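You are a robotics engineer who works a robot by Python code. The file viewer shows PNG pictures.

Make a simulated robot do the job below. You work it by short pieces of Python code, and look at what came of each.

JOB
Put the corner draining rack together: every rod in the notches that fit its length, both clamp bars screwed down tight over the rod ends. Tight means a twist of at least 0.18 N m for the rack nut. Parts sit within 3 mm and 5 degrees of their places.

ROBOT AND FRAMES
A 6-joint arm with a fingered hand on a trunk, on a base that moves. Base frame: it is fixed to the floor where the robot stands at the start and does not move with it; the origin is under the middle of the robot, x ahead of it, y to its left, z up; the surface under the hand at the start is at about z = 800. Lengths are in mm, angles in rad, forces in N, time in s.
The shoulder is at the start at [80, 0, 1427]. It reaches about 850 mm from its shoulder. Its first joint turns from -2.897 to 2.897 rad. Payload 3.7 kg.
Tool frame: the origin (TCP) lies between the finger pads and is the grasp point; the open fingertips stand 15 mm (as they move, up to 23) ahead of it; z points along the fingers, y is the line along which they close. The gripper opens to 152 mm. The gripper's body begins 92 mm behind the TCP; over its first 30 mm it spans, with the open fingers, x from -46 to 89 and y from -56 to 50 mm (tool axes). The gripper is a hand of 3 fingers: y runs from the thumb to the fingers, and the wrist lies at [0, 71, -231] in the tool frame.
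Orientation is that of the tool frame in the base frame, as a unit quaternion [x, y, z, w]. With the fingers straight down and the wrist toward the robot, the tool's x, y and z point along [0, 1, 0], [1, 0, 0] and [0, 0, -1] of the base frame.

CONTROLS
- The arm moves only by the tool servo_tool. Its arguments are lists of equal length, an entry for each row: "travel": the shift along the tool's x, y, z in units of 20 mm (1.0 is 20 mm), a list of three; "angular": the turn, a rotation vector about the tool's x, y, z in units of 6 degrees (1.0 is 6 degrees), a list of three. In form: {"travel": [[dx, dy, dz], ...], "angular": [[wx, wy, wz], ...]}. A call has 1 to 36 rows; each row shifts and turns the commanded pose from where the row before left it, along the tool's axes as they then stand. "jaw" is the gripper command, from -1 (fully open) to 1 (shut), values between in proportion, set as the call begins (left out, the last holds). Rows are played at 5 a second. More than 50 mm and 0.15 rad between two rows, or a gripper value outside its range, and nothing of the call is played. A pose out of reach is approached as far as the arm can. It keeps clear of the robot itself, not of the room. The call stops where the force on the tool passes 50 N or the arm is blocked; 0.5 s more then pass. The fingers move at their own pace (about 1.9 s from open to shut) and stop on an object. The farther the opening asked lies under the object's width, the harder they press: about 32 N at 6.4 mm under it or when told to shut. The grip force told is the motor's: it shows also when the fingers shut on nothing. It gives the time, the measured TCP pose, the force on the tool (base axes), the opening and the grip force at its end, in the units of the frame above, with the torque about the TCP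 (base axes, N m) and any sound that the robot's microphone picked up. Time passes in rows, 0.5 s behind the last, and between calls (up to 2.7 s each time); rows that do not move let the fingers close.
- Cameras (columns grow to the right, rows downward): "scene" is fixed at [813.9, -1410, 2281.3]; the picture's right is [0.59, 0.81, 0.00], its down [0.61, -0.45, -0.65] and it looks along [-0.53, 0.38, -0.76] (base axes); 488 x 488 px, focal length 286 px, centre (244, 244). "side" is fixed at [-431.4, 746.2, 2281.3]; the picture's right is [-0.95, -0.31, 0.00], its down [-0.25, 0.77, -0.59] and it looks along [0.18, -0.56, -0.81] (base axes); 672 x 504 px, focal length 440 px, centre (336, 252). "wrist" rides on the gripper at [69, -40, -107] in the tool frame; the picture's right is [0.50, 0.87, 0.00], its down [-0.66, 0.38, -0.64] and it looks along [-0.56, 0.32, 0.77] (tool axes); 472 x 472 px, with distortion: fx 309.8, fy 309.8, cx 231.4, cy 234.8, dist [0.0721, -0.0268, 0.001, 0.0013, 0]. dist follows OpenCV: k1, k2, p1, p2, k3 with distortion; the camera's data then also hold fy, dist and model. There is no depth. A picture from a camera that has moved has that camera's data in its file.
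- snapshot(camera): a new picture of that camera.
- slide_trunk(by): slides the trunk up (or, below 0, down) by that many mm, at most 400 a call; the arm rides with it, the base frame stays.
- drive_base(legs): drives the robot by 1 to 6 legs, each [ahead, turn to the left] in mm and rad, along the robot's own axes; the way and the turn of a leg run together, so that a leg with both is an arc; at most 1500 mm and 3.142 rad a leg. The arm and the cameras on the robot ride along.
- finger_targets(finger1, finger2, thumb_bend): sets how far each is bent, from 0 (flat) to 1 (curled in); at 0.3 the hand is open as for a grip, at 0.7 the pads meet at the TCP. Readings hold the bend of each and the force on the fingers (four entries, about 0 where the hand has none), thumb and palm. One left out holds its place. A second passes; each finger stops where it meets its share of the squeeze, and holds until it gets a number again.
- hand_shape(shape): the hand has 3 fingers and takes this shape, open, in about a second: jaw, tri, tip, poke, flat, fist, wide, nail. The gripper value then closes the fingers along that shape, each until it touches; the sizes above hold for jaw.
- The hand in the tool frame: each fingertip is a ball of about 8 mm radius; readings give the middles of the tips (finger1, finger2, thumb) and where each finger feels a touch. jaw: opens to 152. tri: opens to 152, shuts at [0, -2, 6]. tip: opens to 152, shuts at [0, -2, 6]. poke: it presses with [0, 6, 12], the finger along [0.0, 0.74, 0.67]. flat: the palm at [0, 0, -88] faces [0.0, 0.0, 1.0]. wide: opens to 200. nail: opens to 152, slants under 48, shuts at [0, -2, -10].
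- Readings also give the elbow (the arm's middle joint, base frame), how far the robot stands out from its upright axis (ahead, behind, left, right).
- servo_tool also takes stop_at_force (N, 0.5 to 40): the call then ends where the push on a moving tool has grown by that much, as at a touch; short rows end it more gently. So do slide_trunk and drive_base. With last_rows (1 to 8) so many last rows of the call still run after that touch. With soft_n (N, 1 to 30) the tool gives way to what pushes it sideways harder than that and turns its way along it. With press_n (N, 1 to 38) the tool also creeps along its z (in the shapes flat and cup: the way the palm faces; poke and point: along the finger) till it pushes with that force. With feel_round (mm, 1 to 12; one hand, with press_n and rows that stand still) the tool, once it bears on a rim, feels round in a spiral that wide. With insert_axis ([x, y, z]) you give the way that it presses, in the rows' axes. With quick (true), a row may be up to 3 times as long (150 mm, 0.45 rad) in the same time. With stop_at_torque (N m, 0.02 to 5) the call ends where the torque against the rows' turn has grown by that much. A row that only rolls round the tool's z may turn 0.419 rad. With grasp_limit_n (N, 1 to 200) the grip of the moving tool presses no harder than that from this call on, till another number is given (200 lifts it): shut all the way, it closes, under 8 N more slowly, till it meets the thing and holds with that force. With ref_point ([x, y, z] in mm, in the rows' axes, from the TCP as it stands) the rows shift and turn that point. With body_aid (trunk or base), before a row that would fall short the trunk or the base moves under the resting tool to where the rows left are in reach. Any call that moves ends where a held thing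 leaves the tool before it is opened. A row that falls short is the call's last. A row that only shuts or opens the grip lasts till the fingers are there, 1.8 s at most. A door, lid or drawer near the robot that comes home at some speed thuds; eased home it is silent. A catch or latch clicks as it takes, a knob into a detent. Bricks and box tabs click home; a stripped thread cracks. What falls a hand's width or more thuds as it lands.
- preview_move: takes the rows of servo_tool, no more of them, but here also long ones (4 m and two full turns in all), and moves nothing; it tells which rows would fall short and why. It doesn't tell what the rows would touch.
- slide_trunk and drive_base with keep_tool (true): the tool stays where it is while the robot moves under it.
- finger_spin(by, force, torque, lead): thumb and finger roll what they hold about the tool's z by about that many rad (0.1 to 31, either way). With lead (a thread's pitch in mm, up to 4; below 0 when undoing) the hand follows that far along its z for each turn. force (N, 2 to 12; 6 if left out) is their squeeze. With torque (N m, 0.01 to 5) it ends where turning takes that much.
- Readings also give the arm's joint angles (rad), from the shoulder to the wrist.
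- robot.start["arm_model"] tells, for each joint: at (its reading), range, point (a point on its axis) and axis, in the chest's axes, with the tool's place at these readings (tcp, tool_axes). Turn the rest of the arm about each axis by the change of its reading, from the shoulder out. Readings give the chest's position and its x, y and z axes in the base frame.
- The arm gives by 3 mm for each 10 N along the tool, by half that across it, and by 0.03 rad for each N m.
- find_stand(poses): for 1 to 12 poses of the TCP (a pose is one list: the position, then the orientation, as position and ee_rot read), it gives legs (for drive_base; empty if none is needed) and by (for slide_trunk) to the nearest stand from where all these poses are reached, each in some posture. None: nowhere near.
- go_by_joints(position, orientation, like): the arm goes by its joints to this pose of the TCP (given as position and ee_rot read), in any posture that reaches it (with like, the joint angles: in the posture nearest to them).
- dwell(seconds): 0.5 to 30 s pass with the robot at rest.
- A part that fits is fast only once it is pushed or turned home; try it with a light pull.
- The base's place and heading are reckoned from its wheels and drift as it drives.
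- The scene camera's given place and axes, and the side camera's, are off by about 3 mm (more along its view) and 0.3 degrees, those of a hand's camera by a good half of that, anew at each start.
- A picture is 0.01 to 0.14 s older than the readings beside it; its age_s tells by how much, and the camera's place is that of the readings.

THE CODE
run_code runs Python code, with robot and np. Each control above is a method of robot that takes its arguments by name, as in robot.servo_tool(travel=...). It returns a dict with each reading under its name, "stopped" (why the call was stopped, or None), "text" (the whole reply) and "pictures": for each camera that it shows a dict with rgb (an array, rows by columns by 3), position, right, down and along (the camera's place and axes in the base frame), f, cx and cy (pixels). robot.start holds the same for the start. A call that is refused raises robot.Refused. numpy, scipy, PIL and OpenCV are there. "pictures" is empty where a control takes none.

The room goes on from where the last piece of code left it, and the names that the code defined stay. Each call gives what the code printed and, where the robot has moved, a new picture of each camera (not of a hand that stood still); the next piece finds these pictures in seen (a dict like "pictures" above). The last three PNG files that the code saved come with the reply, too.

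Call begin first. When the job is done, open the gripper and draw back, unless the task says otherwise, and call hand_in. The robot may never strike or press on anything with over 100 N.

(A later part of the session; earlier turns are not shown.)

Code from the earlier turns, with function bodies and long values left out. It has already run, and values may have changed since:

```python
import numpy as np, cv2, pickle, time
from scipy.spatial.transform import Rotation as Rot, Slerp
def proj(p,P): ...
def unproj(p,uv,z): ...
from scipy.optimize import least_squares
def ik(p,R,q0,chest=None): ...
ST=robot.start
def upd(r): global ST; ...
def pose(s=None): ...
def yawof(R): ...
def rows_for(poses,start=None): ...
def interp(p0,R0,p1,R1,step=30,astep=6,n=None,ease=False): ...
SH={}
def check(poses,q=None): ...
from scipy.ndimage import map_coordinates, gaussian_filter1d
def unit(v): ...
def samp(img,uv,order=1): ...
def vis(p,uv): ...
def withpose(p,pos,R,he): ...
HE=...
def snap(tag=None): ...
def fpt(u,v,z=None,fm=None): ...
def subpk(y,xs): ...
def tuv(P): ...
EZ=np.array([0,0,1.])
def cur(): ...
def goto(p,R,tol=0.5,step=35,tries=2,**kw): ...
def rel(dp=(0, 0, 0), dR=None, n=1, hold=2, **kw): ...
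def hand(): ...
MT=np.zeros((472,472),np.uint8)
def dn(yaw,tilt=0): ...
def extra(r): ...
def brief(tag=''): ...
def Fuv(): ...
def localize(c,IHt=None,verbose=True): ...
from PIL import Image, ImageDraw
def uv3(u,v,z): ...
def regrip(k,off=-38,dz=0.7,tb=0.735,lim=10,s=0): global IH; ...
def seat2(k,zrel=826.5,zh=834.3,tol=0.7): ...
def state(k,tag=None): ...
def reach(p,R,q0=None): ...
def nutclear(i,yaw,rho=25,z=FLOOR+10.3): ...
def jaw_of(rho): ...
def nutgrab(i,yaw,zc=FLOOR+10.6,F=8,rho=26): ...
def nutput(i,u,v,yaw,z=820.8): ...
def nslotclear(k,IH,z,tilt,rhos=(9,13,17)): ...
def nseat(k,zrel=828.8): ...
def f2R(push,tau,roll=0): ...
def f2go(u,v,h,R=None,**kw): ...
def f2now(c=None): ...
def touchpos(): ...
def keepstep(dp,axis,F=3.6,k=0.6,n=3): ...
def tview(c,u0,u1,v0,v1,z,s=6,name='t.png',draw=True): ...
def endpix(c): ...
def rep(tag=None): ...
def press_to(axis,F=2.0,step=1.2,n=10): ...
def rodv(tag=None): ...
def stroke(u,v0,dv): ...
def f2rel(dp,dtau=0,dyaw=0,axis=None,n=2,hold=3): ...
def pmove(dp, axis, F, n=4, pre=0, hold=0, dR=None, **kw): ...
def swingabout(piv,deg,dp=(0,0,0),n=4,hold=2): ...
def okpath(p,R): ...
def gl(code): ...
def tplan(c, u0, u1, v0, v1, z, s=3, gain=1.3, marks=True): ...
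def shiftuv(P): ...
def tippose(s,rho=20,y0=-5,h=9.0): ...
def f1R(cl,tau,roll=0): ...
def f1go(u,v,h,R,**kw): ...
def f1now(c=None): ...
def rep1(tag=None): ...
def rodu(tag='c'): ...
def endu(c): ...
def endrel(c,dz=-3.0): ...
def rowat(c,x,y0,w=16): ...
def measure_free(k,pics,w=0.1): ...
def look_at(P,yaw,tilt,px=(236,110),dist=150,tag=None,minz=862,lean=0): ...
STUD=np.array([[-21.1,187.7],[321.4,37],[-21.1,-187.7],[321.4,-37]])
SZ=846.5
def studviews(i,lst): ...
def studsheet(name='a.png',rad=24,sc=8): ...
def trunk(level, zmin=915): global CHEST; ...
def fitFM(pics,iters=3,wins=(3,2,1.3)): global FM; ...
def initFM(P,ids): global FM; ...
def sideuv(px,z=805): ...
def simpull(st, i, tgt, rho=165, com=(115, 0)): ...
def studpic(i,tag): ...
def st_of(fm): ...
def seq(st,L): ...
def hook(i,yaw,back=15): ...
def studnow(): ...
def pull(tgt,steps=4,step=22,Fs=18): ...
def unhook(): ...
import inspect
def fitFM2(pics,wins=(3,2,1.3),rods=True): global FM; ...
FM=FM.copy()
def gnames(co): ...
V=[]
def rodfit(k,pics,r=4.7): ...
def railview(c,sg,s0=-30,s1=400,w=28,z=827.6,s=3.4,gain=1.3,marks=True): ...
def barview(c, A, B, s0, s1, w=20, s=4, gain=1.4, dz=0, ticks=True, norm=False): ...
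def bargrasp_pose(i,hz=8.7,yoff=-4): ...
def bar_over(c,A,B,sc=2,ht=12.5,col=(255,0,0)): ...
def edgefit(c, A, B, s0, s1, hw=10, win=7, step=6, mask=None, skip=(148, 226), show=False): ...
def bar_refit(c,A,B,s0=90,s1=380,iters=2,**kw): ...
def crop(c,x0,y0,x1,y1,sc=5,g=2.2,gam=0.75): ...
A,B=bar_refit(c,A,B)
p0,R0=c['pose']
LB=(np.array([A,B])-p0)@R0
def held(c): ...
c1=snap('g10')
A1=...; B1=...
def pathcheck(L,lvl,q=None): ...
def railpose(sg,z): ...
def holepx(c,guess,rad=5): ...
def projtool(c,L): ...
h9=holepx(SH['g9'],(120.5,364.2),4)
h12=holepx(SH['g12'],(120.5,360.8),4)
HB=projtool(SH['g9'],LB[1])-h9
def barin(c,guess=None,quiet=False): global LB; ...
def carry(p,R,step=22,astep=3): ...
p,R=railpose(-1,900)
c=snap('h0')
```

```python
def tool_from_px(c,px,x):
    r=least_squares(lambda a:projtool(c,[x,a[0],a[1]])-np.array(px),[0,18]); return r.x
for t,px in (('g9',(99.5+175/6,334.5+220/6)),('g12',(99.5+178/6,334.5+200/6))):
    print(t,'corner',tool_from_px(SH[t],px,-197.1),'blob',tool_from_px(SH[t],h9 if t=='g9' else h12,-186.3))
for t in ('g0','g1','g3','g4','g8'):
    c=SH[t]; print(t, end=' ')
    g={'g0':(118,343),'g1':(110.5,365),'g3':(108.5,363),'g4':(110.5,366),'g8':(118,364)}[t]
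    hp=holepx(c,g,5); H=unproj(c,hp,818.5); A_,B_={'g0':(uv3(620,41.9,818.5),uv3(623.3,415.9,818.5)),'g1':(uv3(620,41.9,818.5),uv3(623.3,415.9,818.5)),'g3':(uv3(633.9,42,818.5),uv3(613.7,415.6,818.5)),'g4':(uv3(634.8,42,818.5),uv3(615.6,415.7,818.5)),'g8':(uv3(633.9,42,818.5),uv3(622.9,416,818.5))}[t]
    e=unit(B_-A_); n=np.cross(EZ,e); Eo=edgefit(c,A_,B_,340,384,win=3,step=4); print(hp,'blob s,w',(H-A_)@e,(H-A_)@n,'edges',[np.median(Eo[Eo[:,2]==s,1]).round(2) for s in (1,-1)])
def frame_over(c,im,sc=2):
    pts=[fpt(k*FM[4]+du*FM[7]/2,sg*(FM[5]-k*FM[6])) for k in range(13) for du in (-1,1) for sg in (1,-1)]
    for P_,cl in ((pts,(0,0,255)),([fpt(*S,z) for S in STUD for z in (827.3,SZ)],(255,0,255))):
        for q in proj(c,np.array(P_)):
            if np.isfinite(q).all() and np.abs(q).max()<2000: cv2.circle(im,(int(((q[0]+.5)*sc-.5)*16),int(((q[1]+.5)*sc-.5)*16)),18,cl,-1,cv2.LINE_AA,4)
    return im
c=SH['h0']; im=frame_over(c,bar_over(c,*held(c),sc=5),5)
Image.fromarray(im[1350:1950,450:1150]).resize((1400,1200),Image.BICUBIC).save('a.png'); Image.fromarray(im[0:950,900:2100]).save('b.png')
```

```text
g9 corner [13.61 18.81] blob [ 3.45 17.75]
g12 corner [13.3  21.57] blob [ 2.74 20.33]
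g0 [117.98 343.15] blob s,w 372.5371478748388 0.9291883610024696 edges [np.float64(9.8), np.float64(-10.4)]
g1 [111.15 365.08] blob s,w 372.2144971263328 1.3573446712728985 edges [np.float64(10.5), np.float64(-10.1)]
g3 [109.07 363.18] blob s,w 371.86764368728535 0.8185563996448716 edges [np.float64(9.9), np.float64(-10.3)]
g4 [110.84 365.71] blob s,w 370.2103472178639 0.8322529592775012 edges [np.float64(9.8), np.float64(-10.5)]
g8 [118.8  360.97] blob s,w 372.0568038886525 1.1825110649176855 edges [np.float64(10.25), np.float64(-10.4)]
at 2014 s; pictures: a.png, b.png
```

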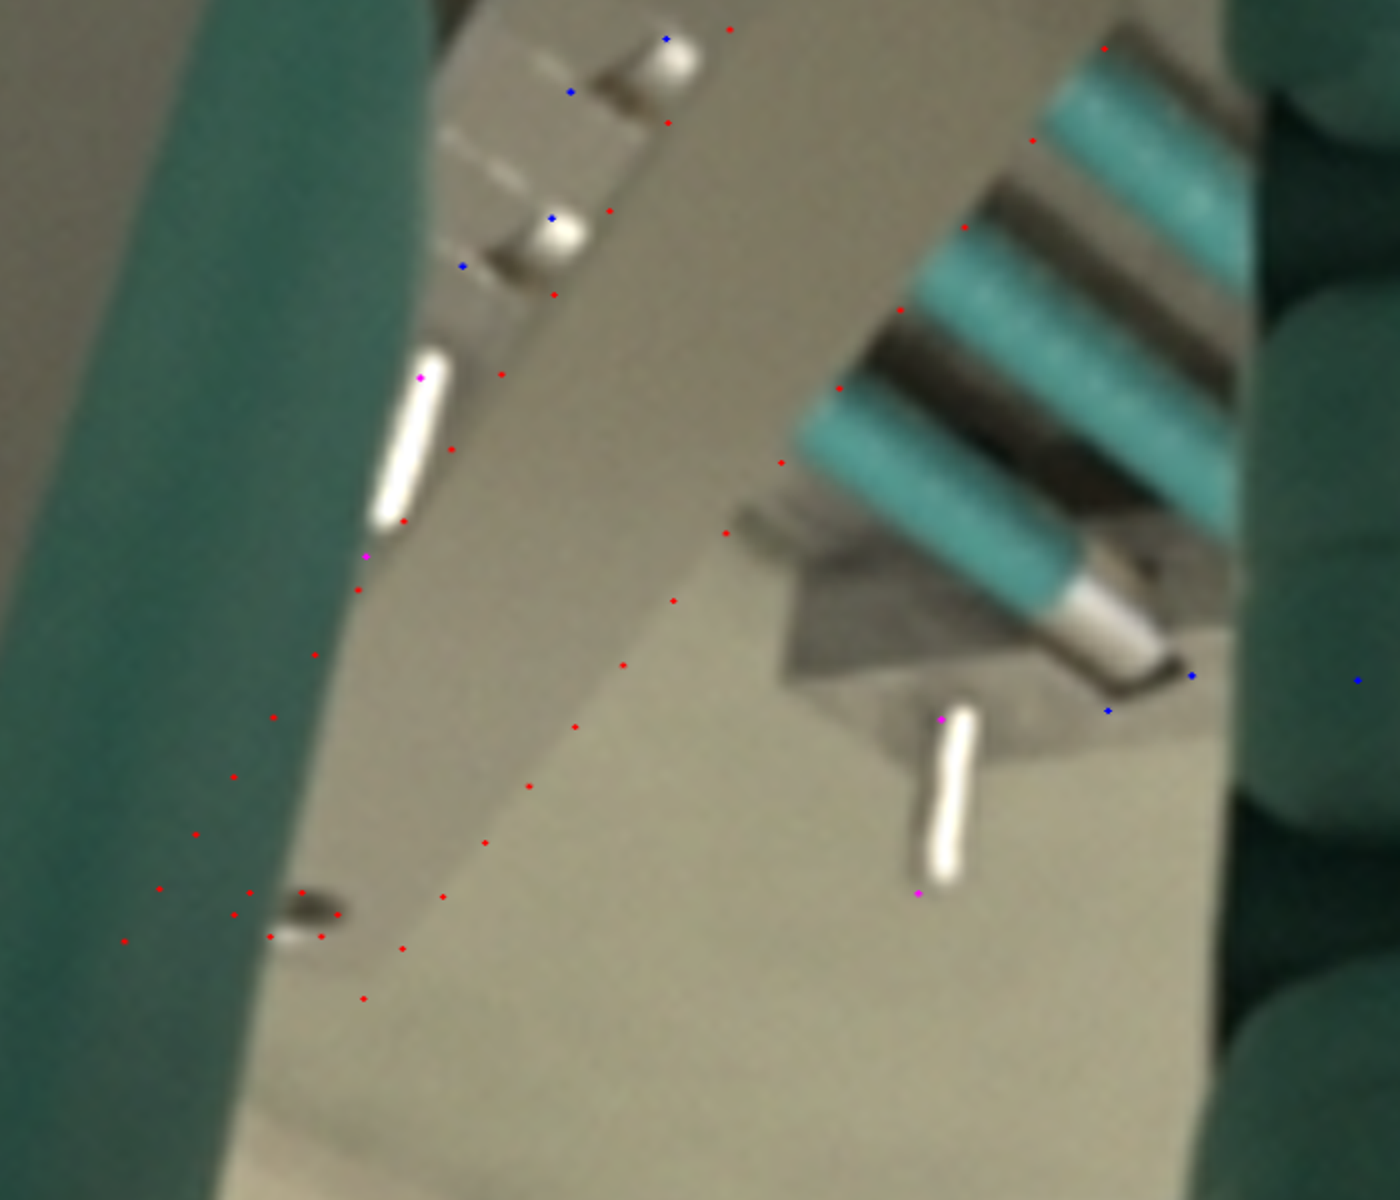

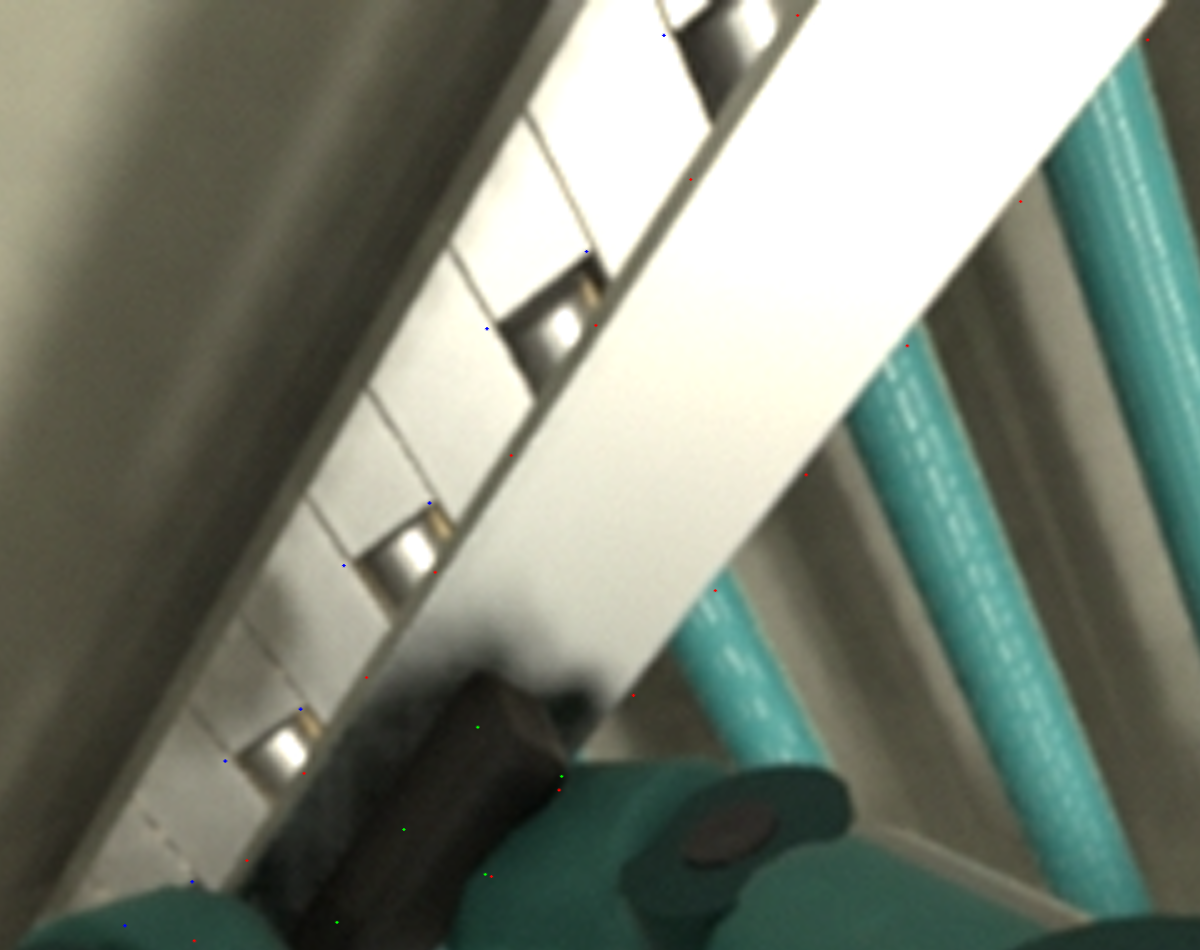

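```python
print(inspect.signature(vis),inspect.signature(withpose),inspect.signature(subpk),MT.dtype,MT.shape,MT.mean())
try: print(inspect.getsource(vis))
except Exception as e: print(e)
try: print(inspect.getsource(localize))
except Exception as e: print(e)
Image.fromarray((np.array(MT)>0).astype(np.uint8)*255).save('a.png')
```

```text
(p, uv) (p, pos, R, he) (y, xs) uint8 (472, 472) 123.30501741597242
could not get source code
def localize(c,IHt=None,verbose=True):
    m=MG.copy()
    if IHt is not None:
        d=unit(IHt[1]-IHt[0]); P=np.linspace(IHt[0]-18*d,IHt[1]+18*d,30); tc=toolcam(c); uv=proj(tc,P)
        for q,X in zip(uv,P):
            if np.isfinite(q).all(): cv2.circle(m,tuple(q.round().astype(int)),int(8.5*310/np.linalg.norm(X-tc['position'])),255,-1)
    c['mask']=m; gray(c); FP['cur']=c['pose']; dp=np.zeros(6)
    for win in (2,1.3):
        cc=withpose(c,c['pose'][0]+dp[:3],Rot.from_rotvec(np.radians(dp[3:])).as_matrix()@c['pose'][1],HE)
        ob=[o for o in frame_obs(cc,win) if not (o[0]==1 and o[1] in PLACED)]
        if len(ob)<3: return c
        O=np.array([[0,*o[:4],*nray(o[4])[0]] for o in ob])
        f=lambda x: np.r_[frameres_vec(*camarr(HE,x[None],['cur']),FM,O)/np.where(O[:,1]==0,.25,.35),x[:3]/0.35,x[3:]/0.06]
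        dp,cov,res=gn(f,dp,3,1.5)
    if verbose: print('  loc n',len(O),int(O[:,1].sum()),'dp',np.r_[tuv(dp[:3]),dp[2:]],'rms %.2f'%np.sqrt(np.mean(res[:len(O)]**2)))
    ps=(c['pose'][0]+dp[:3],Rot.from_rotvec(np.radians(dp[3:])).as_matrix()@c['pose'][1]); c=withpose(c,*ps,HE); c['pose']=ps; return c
at 2014 s; pictures: a.png
```

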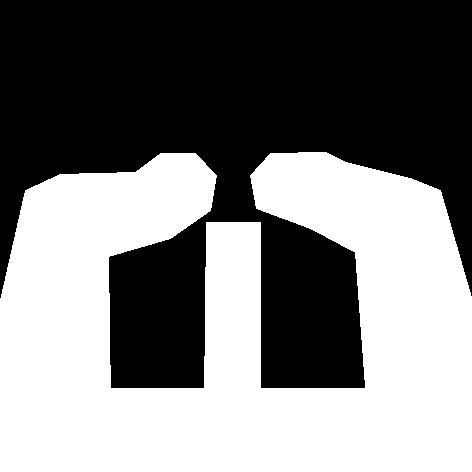

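```python
MB=np.zeros((472,472),np.uint8)
for poly in ([(0,355),(70,225),(82,195),(135,195),(180,180),(215,172),(243,190),(243,225),(200,250),(136,265),(134,320),(112,400),(100,472),(0,472)],
             [(268,165),(285,148),(350,148),(375,178),(442,185),(472,280),(472,472),(372,472),(364,300),(362,245),(320,210),(270,205)],
             [(208,228),(258,228),(260,395),(380,430),(380,472),(100,472),(100,430),(205,392)]): cv2.fillPoly(MB,[np.array(poly)],255)
def barmask(c):
    m=MB.copy(); e=unit(LB[0]-LB[1]); P=[]
    for s in np.linspace(-12,386,40):
        Q=LB[1]+e*s; uv=projtool(c,[Q+[0,y,z] for y in (-10.5,10.5) for z in (-1,5)])
        if np.isfinite(uv).all() and np.abs(uv).max()<900: P.append(uv)
    for a,b in zip(P[:-1],P[1:]): cv2.fillConvexPoly(m,cv2.convexHull(np.vstack([a,b]).round().astype(np.int32)),255)
    return cv2.dilate(m,np.ones((3,3),np.uint8))
def free(m,uv):
    ok=np.isfinite(uv).all(-1)&(uv.min(-1)>1)&(uv.max(-1)<470); q=np.clip(np.nan_to_num(uv).round().astype(int),0,471); return ok&(m[q[...,1],q[...,0]]==0)
WO=10.9
def railaxes(sg):
    i,j=(0,1) if sg>0 else (2,3); P,Q=fpt(*STUD[i]),fpt(*STUD[j]); e=unit(Q-P); return P,e,np.cross(EZ,e)*sg
def rack_obs(c,m,win):
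    G=c['rgb'].astype(float).mean(2); out=[]; xs=np.arange(-win-1.5,win+1.51,.1); U=unit(fpt(1,0)-fpt(0,0)); Vv=np.cross(EZ,U)
    for sg in (1,-1):
        S,e,n=railaxes(sg)
        for k in range(13):
            H=FM[5]-k*FM[6]; dv=fpt(k*FM[4],sg*H)-c['position']; dist=np.linalg.norm(dv)
            if dist>300 or -dv[2]/dist<0.45: continue
            sig=0.25*dist/150/(-dv[2]/dist)
            for du in (-1,1):
                u=k*FM[4]+du*FM[7]/2; vv=sg*(H+np.arange(1.5,9.6-du*2.4,.5)); uv=proj(c,fpt(u+xs[None,:],vv[:,None])); ok=free(m,uv[:,10:-10]).all(1)&np.isfinite(uv).all((1,2))
                if ok.sum()<4: continue
                g=samp(G,uv[ok],3).mean(0); y=gaussian_filter1d(g,5,order=2,mode='nearest')[15:-15]*100; i=np.argmax(y)
                if 0<i<len(y)-1 and y[i]/g.mean()>0.05: out.append(('l',fpt(u,vv[ok].mean()),U,proj(c,fpt(u+xs[15+i],vv[ok].mean())),sig))
        for s in np.arange(-5,380,10):
            Q=S+e*s+n*WO; dv=Q-c['position']; dist=np.linalg.norm(dv)
            if dist>330: continue
            uv=proj(c,Q+np.arange(-4,4.1,1)[:,None,None]*e+xs[None,:,None]*n)
            if not free(m,uv[:,8:-8]).all() or not np.isfinite(uv).all(): continue
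            g=np.log(samp(G,uv,3).mean(0)+10); y=-gaussian_filter1d(g,3,order=1,mode='nearest')[15:-15]*10; i=np.argmax(y)
            if 0<i<len(y)-1 and y[i]>0.08: out.append(('e',Q,n,proj(c,Q+n*xs[15+i]),0.3*dist/150))
    return out
def locrack(c,m=None,verbose=True,sp=1.0,sr=0.25,wins=(2.8,1.5)):
    m=barmask(c) if m is None else m; dp=np.zeros(6); p,R=c['pose']
    mk=lambda x:(p+x[:3],Rot.from_rotvec(np.radians(x[3:])).as_matrix()@R)
    for win in wins:
        O=rack_obs(withpose(c,*mk(dp),HE),m,win)
        if len(O)<3: print('few obs'); return c
        px=np.array([o[3] for o in O]); Q=np.array([o[1] for o in O]); N=np.array([o[2] for o in O]); sg=np.array([o[4] for o in O])
        def res(x):
            cc=withpose(c,*mk(x),HE); P=np.array([unproj(cc,q,FM[3]) for q in px]); return ((P-Q)*N).sum(1)
        r=least_squares(lambda x:np.r_[res(x)/sg,x[:3]/sp,x[3:]/sr],dp,loss='soft_l1',diff_step=None,x_scale=[1,1,1,.2,.2,.2]); dp=r.x
    rr=res(dp); t=np.array([o[0] for o in O]); cc=withpose(c,*mk(dp),HE); cc['pose']=mk(dp); cc['dp']=dp; cc['cov']=np.linalg.inv(r.jac.T@r.jac); cc['obs']=O; cc['res']=rr; cc['pose0']=(p,R)
    if verbose: print('  loc lines %d edges %d'%((t=='l').sum(),(t=='e').sum()),'dp(tool)',(R.T@dp[:3]).round(2),(R.T@dp[3:]).round(2),'rms l %.2f e %.2f'%(np.sqrt(np.mean(rr[t=='l']**2)) if (t=='l').any() else 0,np.sqrt(np.mean(rr[t=='e']**2)) if (t=='e').any() else 0))
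    return cc
for c in V: cc=locrack(c,MT)
cc=locrack(SH['h0'])
im=frame_over(cc,bar_over(cc,*held(cc),sc=5),5)
for o in cc['obs']: cv2.circle(im,tuple(((o[3]+.5)*5-.5).round().astype(int).tolist()),4,(255,160,0),1)
Image.fromarray(im[1250:1950,450:1150]).resize((1200,1200),Image.BICUBIC).save('a.png'); Image.fromarray(im[0:950,900:2100]).save('b.png')
```

```text
loc lines 13 edges 13 dp(tool) [ 0.33  0.48 -0.31] [-0.04  0.03  0.01] rms l 0.10 e 0.03
  loc lines 17 edges 15 dp(tool) [-0.1   0.08 -0.21] [ 0.08 -0.04  0.01] rms l 0.19 e 0.13
  loc lines 13 edges 14 dp(tool) [-0.07 -0.02 -0.53] [ 0.07 -0.03 -0.  ] rms l 0.12 e 0.15
  loc lines 8 edges 8 dp(tool) [-0.31 -0.1   0.13] [-0.01 -0.04 -0.06] rms l 0.09 e 0.11
  loc lines 8 edges 13 dp(tool) [0.34 0.01 0.17] [-0.    0.03 -0.15] rms l 0.10 e 0.04
  loc lines 11 edges 21 dp(tool) [-0.15  0.16  0.21] [ 0.    0.04 -0.13] rms l 0.10 e 0.06
  loc lines 8 edges 9 dp(tool) [-0.71 -0.65  0.11] [ 0.05  0.14 -0.03] rms l 0.42 e 0.03
at 2014 s; pictures: a.png, b.png
```

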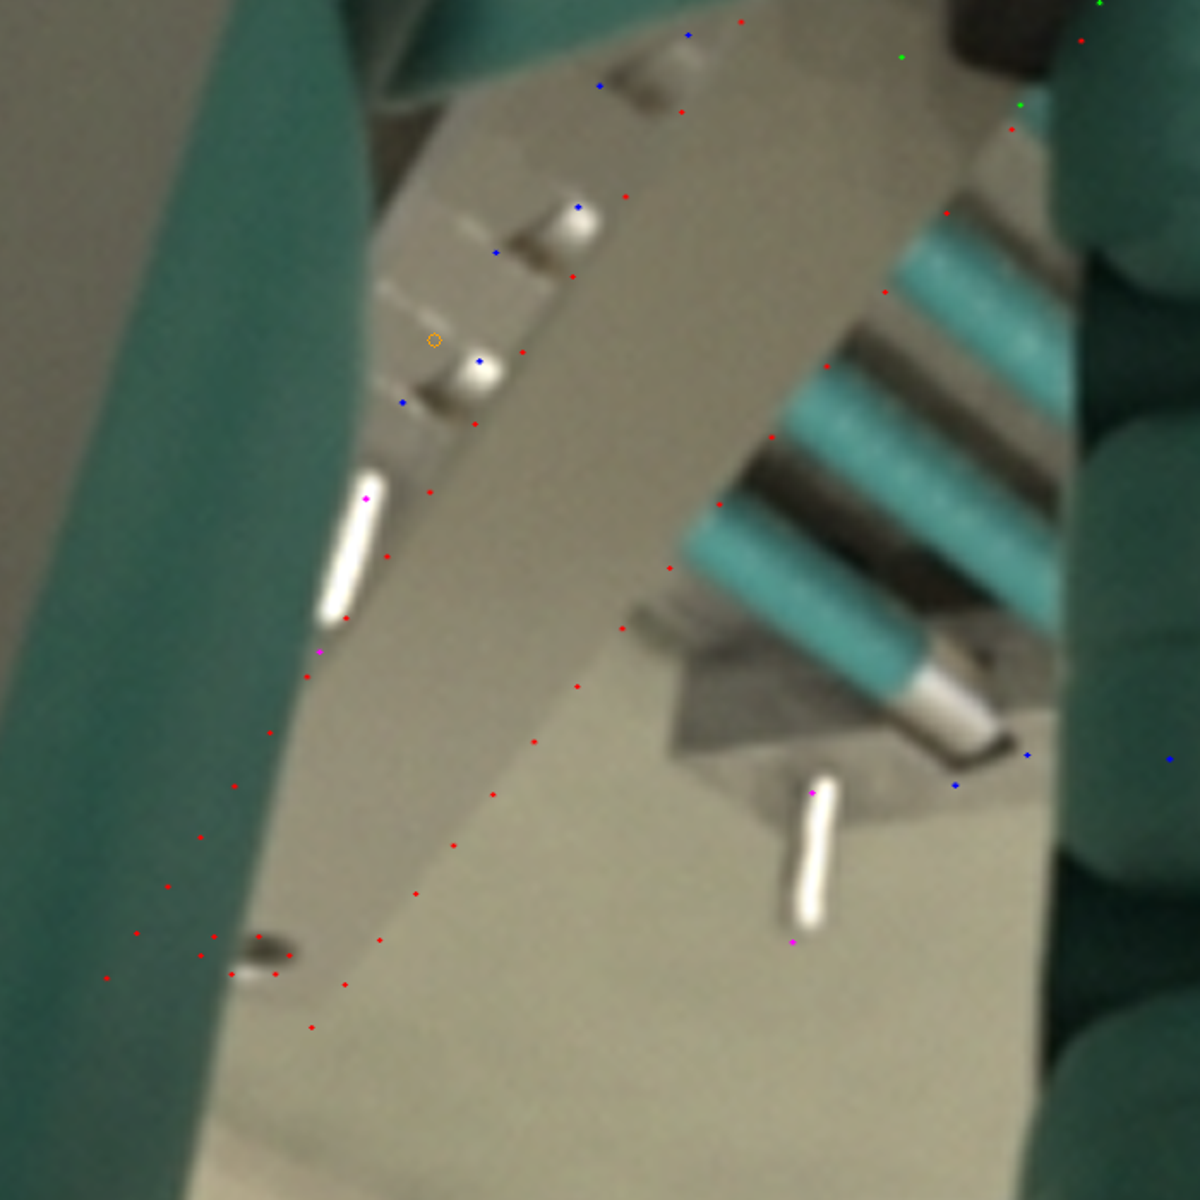

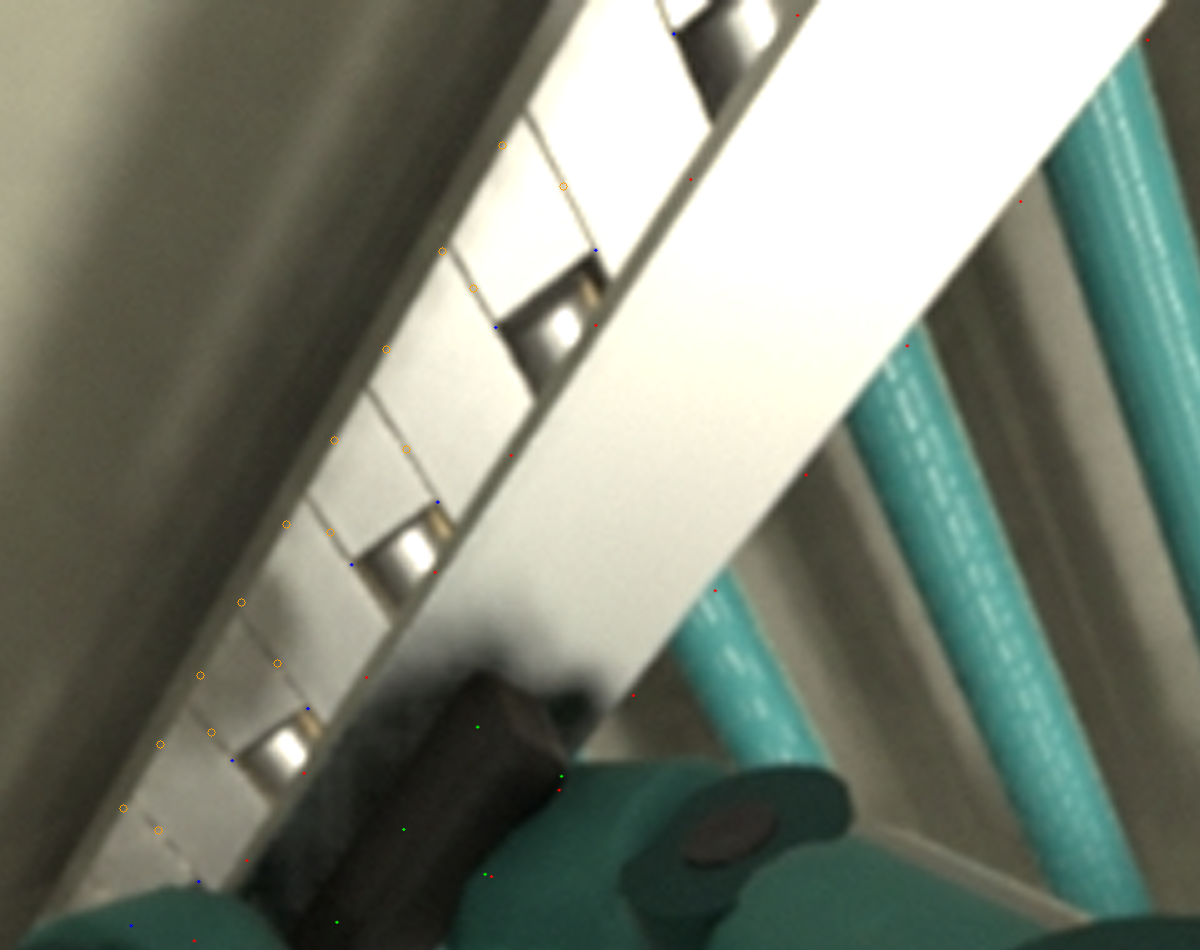

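```python
_ro=rack_obs
def rack_obs(c,m,win):
    out=[]
    for o in _ro(c,m,win):
        dv=o[1]-c['position']
        if o[0]=='l' and -dv[2]/np.linalg.norm(dv)<0.68: continue
        out.append(o)
    return out
c=SH['h0']; r=least_squares(lambda a:projtool(c,[a[0],a[1],16.0])-np.array([276.5,133.9]),[35,-2]); print('handle corner',r.x,'-> near hole x',r.x[0]+152.6)
ROLL=5.0
LB=np.array([[187.7,2.05,13.4],[-186.3,1.4,19.8]]); HB=projtool(SH['h0'],LB[1])-holepx(SH['h0'],(120.5,360.5),4); print(HB)
def barframe():
    ex=unit(LB[1]-LB[0]); up=np.array([0,np.sin(np.radians(ROLL)),-np.cos(np.radians(ROLL))]); up=unit(up-ex*(up@ex)); return np.c_[ex,np.cross(up,ex),up]
def barpose(sg,zf,zn,ds=0,wf=0,wn=0):
    # tool pose that puts the undersides of the far and near holes at these heights over their studs; w is to the left of near->far
    i,j=(0,1) if sg>0 else (2,3); P,Q=fpt(*STUD[i],zn),fpt(*STUD[j],zf); e0=unit((Q-P)*[1,1,0]); n=np.cross(EZ,e0)
    P=P+n*wn; Q=Q+n*wf; ex=unit(Q-P); up=unit(EZ-ex*(ex@EZ)); Wf=np.c_[ex,np.cross(up,ex),up]; Bf=barframe(); R=Wf@Bf.T
    return (P+Q)/2+e0*ds-R@(LB.mean(0)-Bf[:,2]*4),R
def barstate(sg,ps):
    p,R=ps; Bf=barframe(); H=(LB-Bf[:,2]*4)@R.T+p; i,j=(0,1) if sg>0 else (2,3); P,Q=fpt(*STUD[i]),fpt(*STUD[j]); e0=unit(Q-P); n=np.cross(EZ,e0)
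    o=np.array([[(H[0]-P)@e0,(H[0]-P)@n,H[0,2]],[(H[1]-Q)@e0,(H[1]-Q)@n,H[1,2]]]); print('  near s,w,z',o[0].round(2),'far',o[1].round(2),'F',ST['mean force'] if 'mean force' in ST else '', 'Ttool',(R.T@ST['ft_torque']).round(2)); return o
p,R=barpose(-1,853,865); print(p,yawof(R),reach(p,R))
carry(p+EZ*8,R,step=10); goto(p,R,step=4,tries=2); hand()
c=snap('h1'); barin(c); cc=locrack(c); barstate(-1,c['pose']); barstate(-1,cc['pose'])
def showbar(cc):
    im=frame_over(cc,bar_over(cc,*held(cc),sc=5),5)
    for o in cc.get('obs',[]): cv2.circle(im,tuple(((o[3]+.5)*5-.5).round().astype(int).tolist()),4,(255,160,0),1)
    Image.fromarray(np.hstack([im[1250:2000,450:1150],cv2.resize(im[0:950,900:2100],(947,750),interpolation=cv2.INTER_AREA)])).save('a.png')
showbar(cc)
```

```text
handle corner [35.73 -0.2 ] -> near hole x 188.32705025750477
[-1.97  0.31]
[ 617.36 -164.14  879.37] 134.76825670431674 (0.0, array([ 0.24,  0.82,  0.  ,  1.25, -0.31, -1.54, -2.68]))
  >> touch: [[23.1, 7.2, 5.9], [-22.9, 6.8, 7.3], [-0.8, -1.3, 5.0]]
   tips [[22.7, 13.3, 6.5], [-22.6, 12.5, 7.1], [0.4, -6.0, 5.0]] ff [6.9, 7.0, 0.0, 0.0, 13.9, 0.0] gap 14.9 gf 13.9 meanF [0.46, 0.3, -2.35]
bar in hand [[187.7, 0.84, 13.4], [-186.3, 1.48, 19.8]] dw -0.75 15
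  loc lines 6 edges 8 dp(tool) [-0.24 -0.38  0.04] [ 0.02 -0.01 -0.03] rms l 0.04 e 0.01
  near s,w,z [  0.43  -1.67 865.5 ] far [  0.09  -1.28 853.2 ] F [0.46, 0.3, -2.35] Ttool [ 0.01 -0.02  0.02]
  near s,w,z [  0.67  -2.14 865.37] far [  0.34  -1.57 853.17] F [0.46, 0.3, -2.35] Ttool [ 0.01 -0.02  0.02]
at 2018 s; pictures: scene, wrist, side, a.png
```

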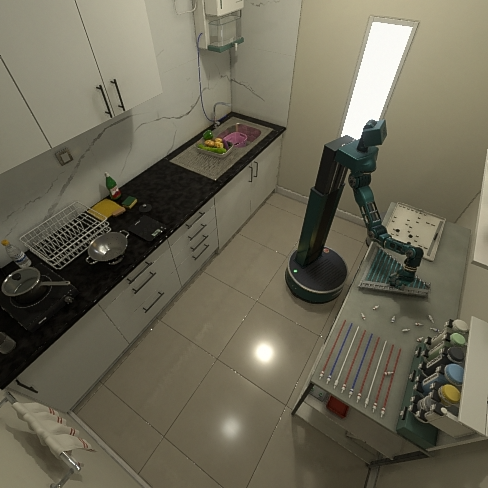

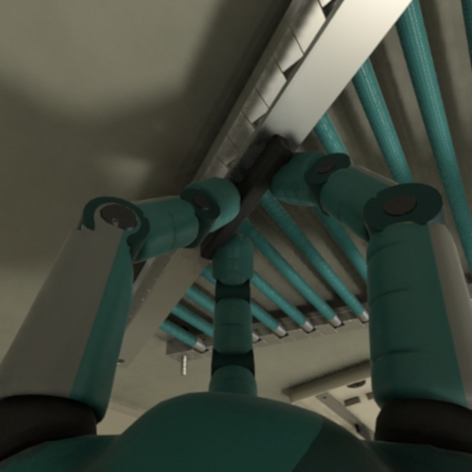

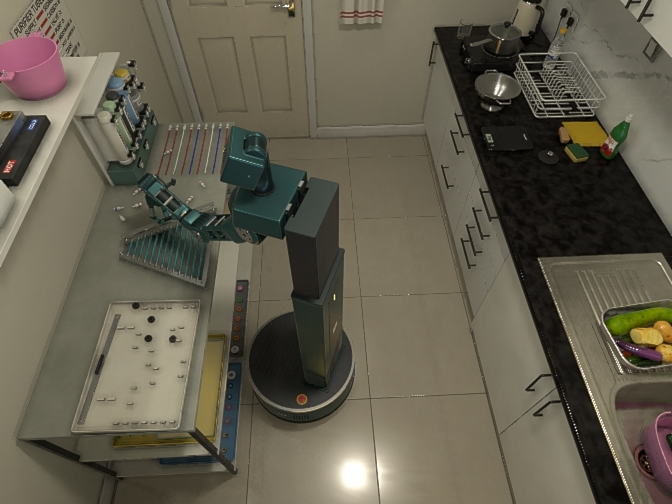

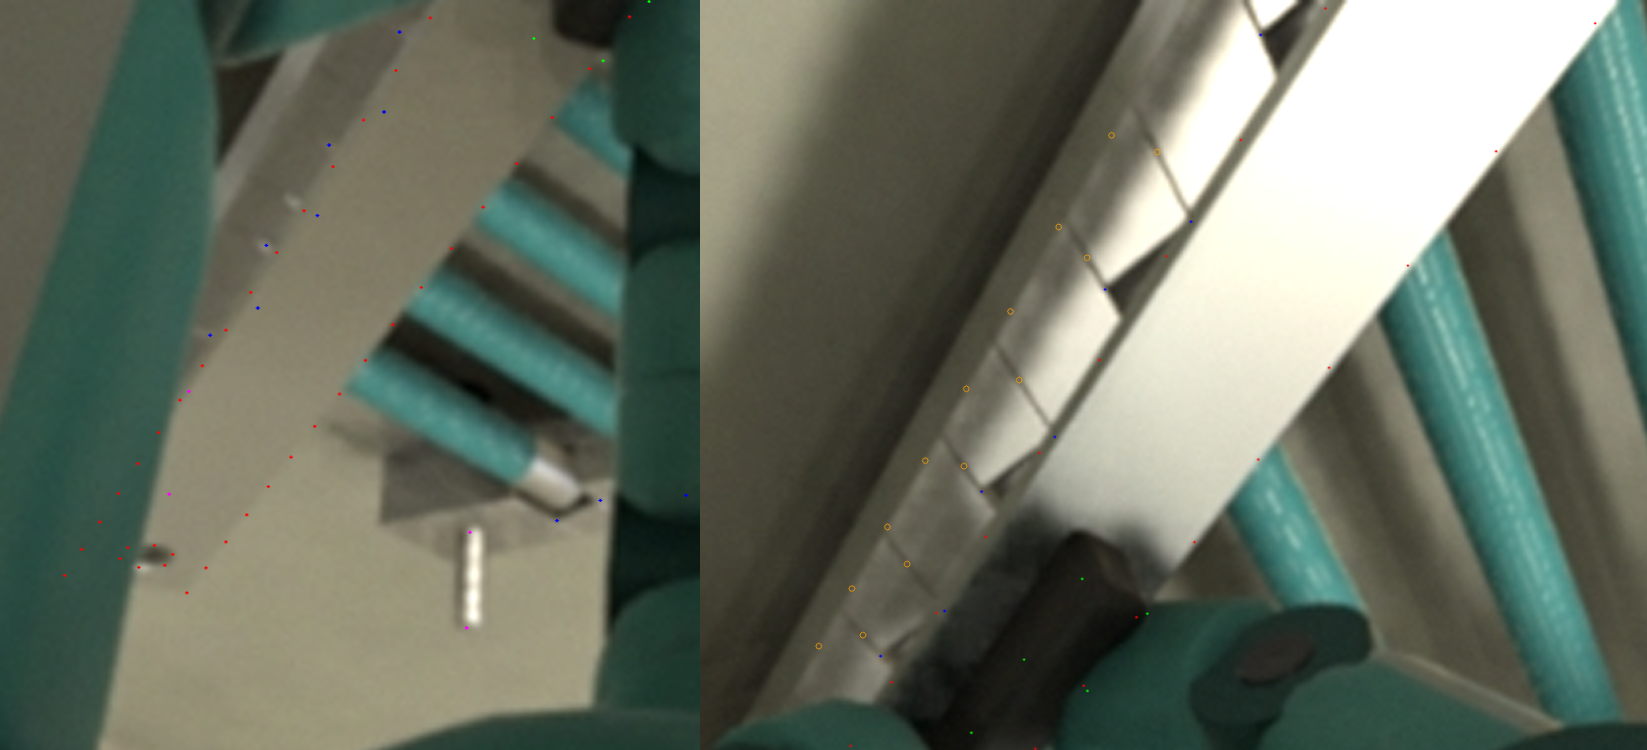

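```python
LB=np.array([[187.9,2.05,13.4],[-186.1,1.4,19.8]]); LBM=LB.mean(0)
def barin(c,quiet=False):
    global LB
    hp=holepx(c,projtool(c,LB[1])-HB,4)+HB
    r=least_squares(lambda x:projtool(c,[LB[1,0],x[0],x[1]])-hp,LB[1,1:]); H=np.r_[LB[1,0],r.x]
    LB=np.array([2*LBM-H,H])
    if not quiet: print('  far hole in hand',H.round(2))
def barlook(sg,tag='h',fit=True):
    c=snap(tag)
    if fit: barin(c)
    cc=locrack(c); o=barstate(sg,cc['pose']); return cc,o
def bargo(sg,cc,zf,zn,ds=0,wf=0,wn=0,n=3,gain=1.0,**kw):
    p,R=barpose(sg,zf,zn,ds,wf,wn); p0,R0=cc['pose']
    return rel((p-p0)*gain,Rot.from_rotvec(Rot.from_matrix(R@R0.T).as_rotvec()*gain).as_matrix(),n=n,hold=3,**kw)
cc,o=barlook(-1)
for zf in (851,849.5):
    bargo(-1,cc,zf,zf+12); cc,o=barlook(-1)
showbar(cc)
```

```text
far hole in hand [-186.1     1.46   19.69]
  loc lines 6 edges 8 dp(tool) [-0.22 -0.38 -0.01] [ 0.02 -0.02 -0.05] rms l 0.01 e 0.05
  near s,w,z [  0.46  -1.07 865.39] far [  0.13  -1.53 853.35] F [0.46, 0.3, -2.35] Ttool [ 0.01 -0.02  0.02]
  >> touch: [[23.0, 6.8, 5.9], [-22.8, 6.6, 6.7], [-0.1, -0.8, 4.8]]
  far hole in hand [-186.1     1.42   19.69]
  loc lines 6 edges 8 dp(tool) [-0.1  -0.7   0.53] [ 0.03 -0.02 -0.08] rms l 0.07 e 0.05
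  near s,w,z [  0.33   0.3  863.57] far [ -0.    -0.04 851.52] F [-0.2, -0.25, -2.61] Ttool [-0.01 -0.01  0.02]
  >> touch: [[22.9, 7.0, 6.1], [-22.8, 7.3, 7.6], [0.2, -0.5, 5.5]]
  far hole in hand [-186.1     1.34   19.64]
  loc lines 6 edges 7 dp(tool) [-0.23 -0.53  0.22] [ 0.02 -0.02 -0.08] rms l 0.06 e 0.06
  near s,w,z [  0.38   0.05 860.5 ] far [  0.06  -0.77 848.98] F [0.2, -0.01, -2.11] Ttool [-0.01 -0.03 -0.01]
at 2020 s; pictures: scene, wrist, side, a.png
```

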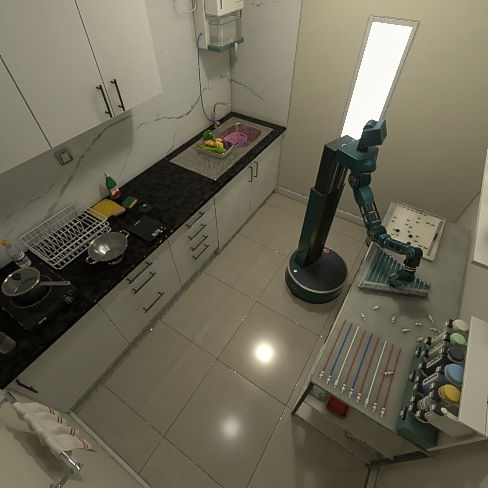

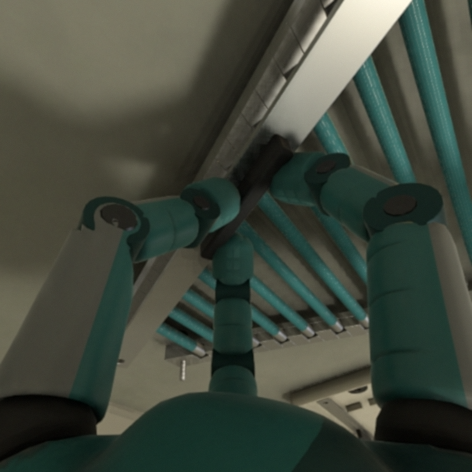

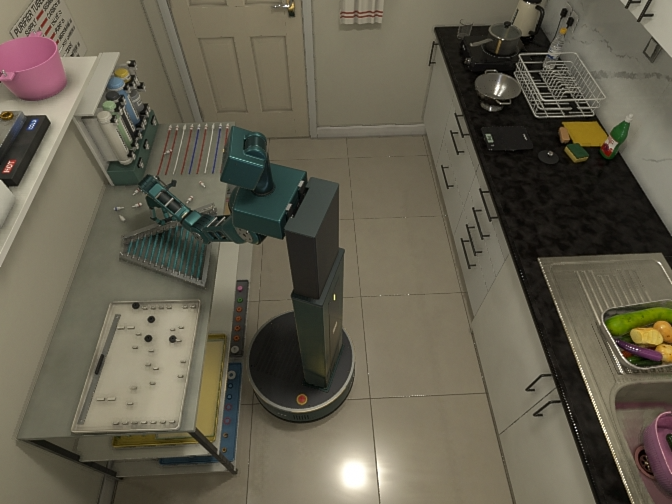

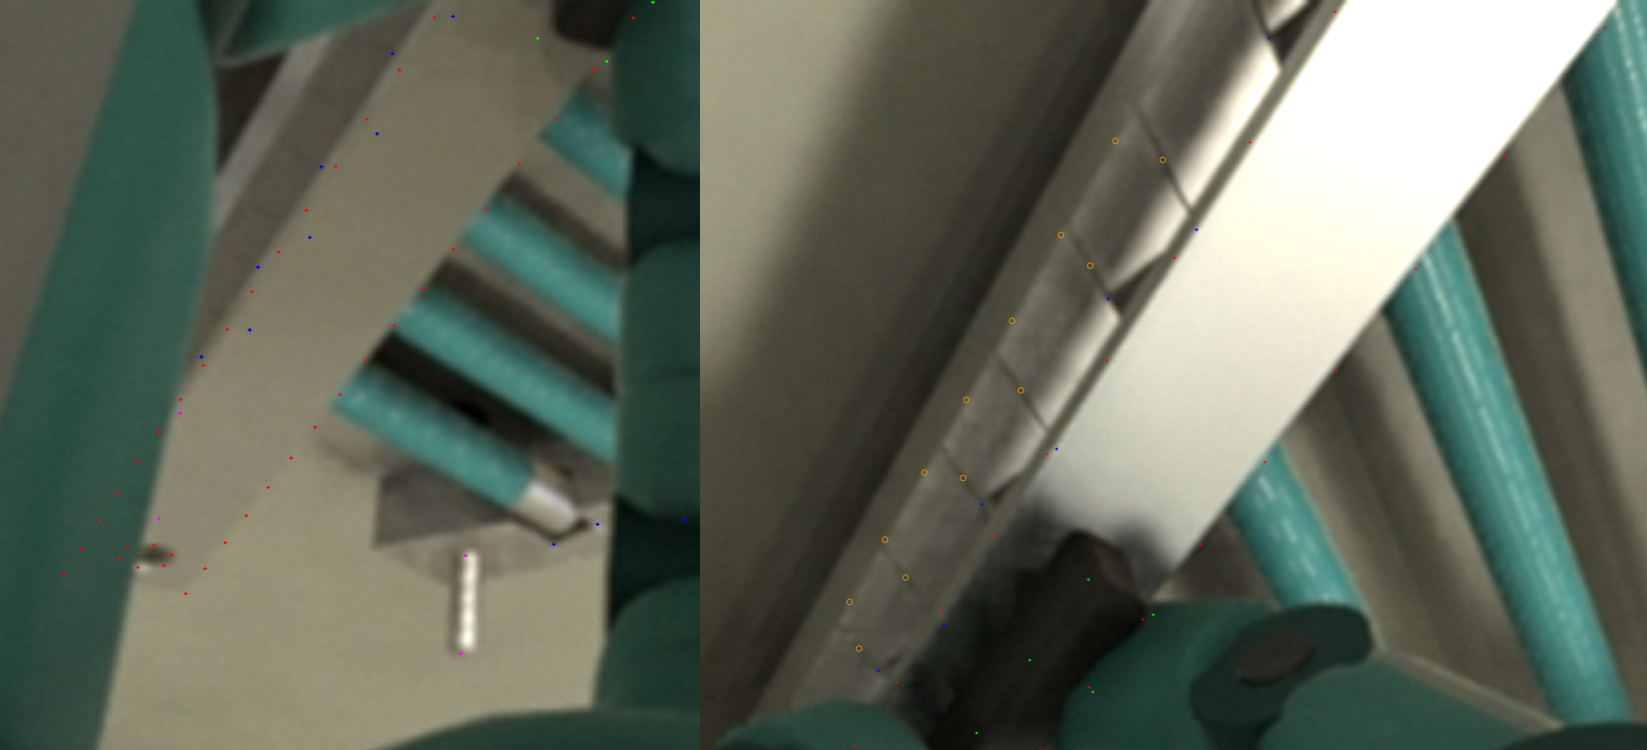

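```python
for zf in (846.5,844.0,841.5):
    bargo(-1,cc,zf,zf+12,wf=-0.4,wn=-0.2); cc,o=barlook(-1)
    if LB[1,2]<18.3: break
showbar(cc)
```

```text
>> touch: [[23.2, 7.1, 5.6], [-22.7, 7.1, 7.1], [0.0, -1.4, 4.8]]
  far hole in hand [-186.1     1.43   19.67]
  loc lines 6 edges 7 dp(tool) [-0.04 -0.74  0.12] [ 0.03 -0.01 -0.07] rms l 0.00 e 0.04
  near s,w,z [  0.54  -0.11 859.34] far [  0.2   -0.83 846.97] F [0.12, 0.19, -2.33] Ttool [0.02 0.02 0.  ]
  >> touch: [[23.5, 6.6, 5.9], [-21.6, 6.7, 6.5], [0.5, 0.0, 5.2]]
  far hole in hand [-186.1     1.59   19.6 ]
  loc lines 5 edges 7 dp(tool) [ 0.18 -0.44  0.06] [0.02 0.01 0.  ] rms l 0.04 e 0.05
  near s,w,z [ -0.54  -0.48 854.94] far [ -0.87   0.87 843.05] F [-0.06, 0.25, -2.27] Ttool [-0.   -0.02  0.02]
  >> touch: [[22.7, 7.6, 6.3], [-21.9, 8.0, 6.9], [-0.7, -1.7, 4.5]]
  far hole in hand [-186.1     2.24   19.57]
  loc lines 6 edges 6 dp(tool) [ 0.07 -1.08  0.08] [0.04 0.01 0.04] rms l 0.05 e 0.08
  near s,w,z [ -0.07  -1.63 853.83] far [ -0.4    0.69 842.25] F [0.58, -0.41, -2.76] Ttool [-0.01 -0.    0.02]
at 2024 s; pictures: scene, wrist, side, a.png
```

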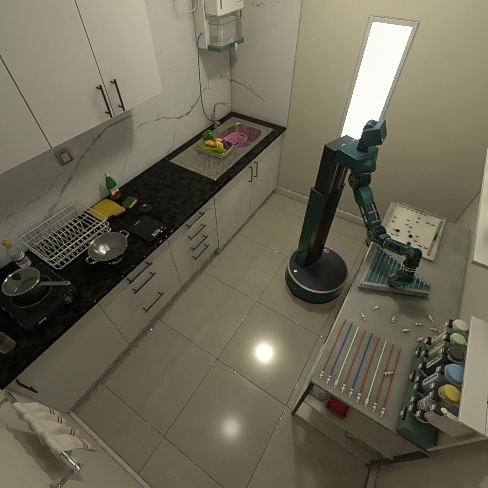

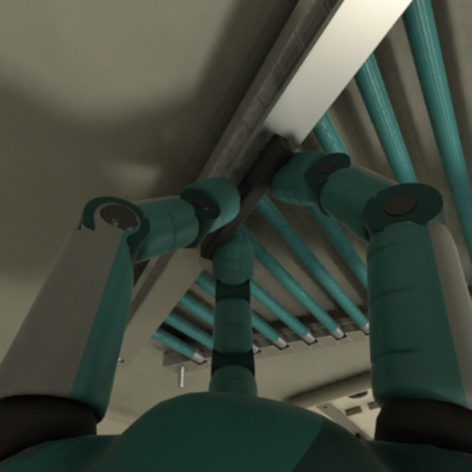

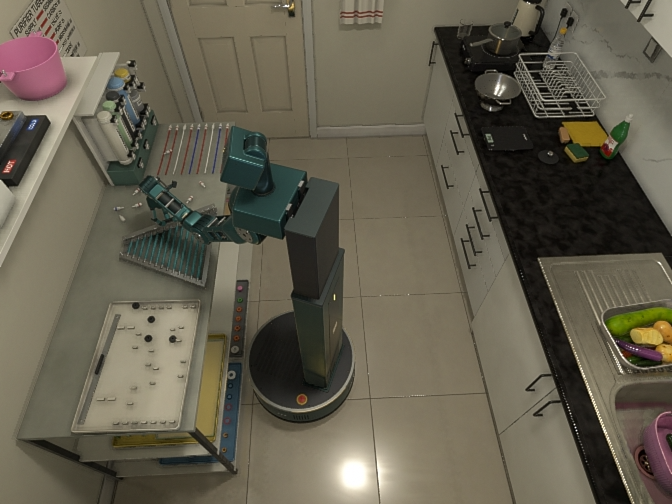

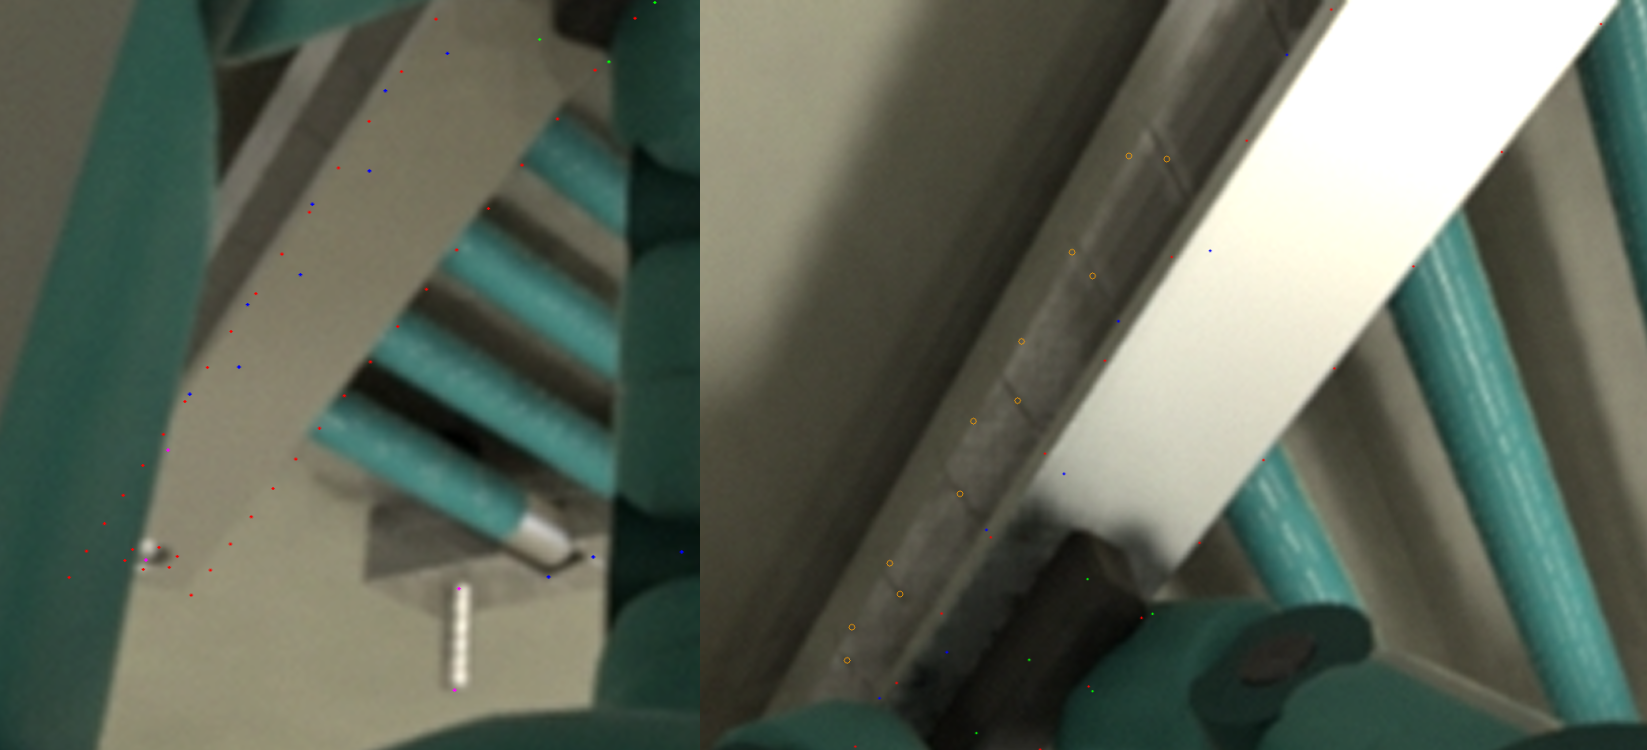

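```python
LB=np.array([[187.9,2.0,13.55],[-186.1,1.45,19.65]])
cc,o=barlook(-1,fit=False)
for zf,zn in ((840,850),(839.5,848)):
    bargo(-1,cc,zf,zn,wf=-0.2,wn=-0.2); cc,o=barlook(-1,fit=False)
showbar(cc)
```

```text
loc lines 6 edges 6 dp(tool) [ 0.11 -1.11  0.05] [0.04 0.01 0.05] rms l 0.01 e 0.10
  near s,w,z [ -0.12  -0.87 854.03] far [ -0.45  -0.13 842.1 ] F [0.58, -0.41, -2.76] Ttool [-0.01 -0.    0.02]
  >> touch: [[22.9, 7.1, 6.3], [-21.6, 6.8, 7.1], [0.7, -0.3, 5.8]]
  loc lines 4 edges 4 dp(tool) [-1.78  0.31  3.93] [-0.01 -0.09 -0.12] rms l 0.65 e 0.05
  near s,w,z [  2.12   0.5  845.44] far [  1.85   0.56 835.78] F [-0.35, -0.12, -2.6] Ttool [ 0.01 -0.01 -0.02]
  >> touch: [[23.7, 7.2, 5.8], [-23.9, 7.1, 6.6], [-0.7, -1.0, 4.9]]
  loc lines 5 edges 7 dp(tool) [ 0.24 -0.48  0.4 ] [0.02 0.01 0.01] rms l 0.08 e 0.05
  near s,w,z [ -1.14  -0.39 853.34] far [ -1.42  -1.4  843.07] F [1.48, 1.21, -2.79] Ttool [-0.02  0.    0.06]
at 2027 s; pictures: scene, wrist, side, a.png
```

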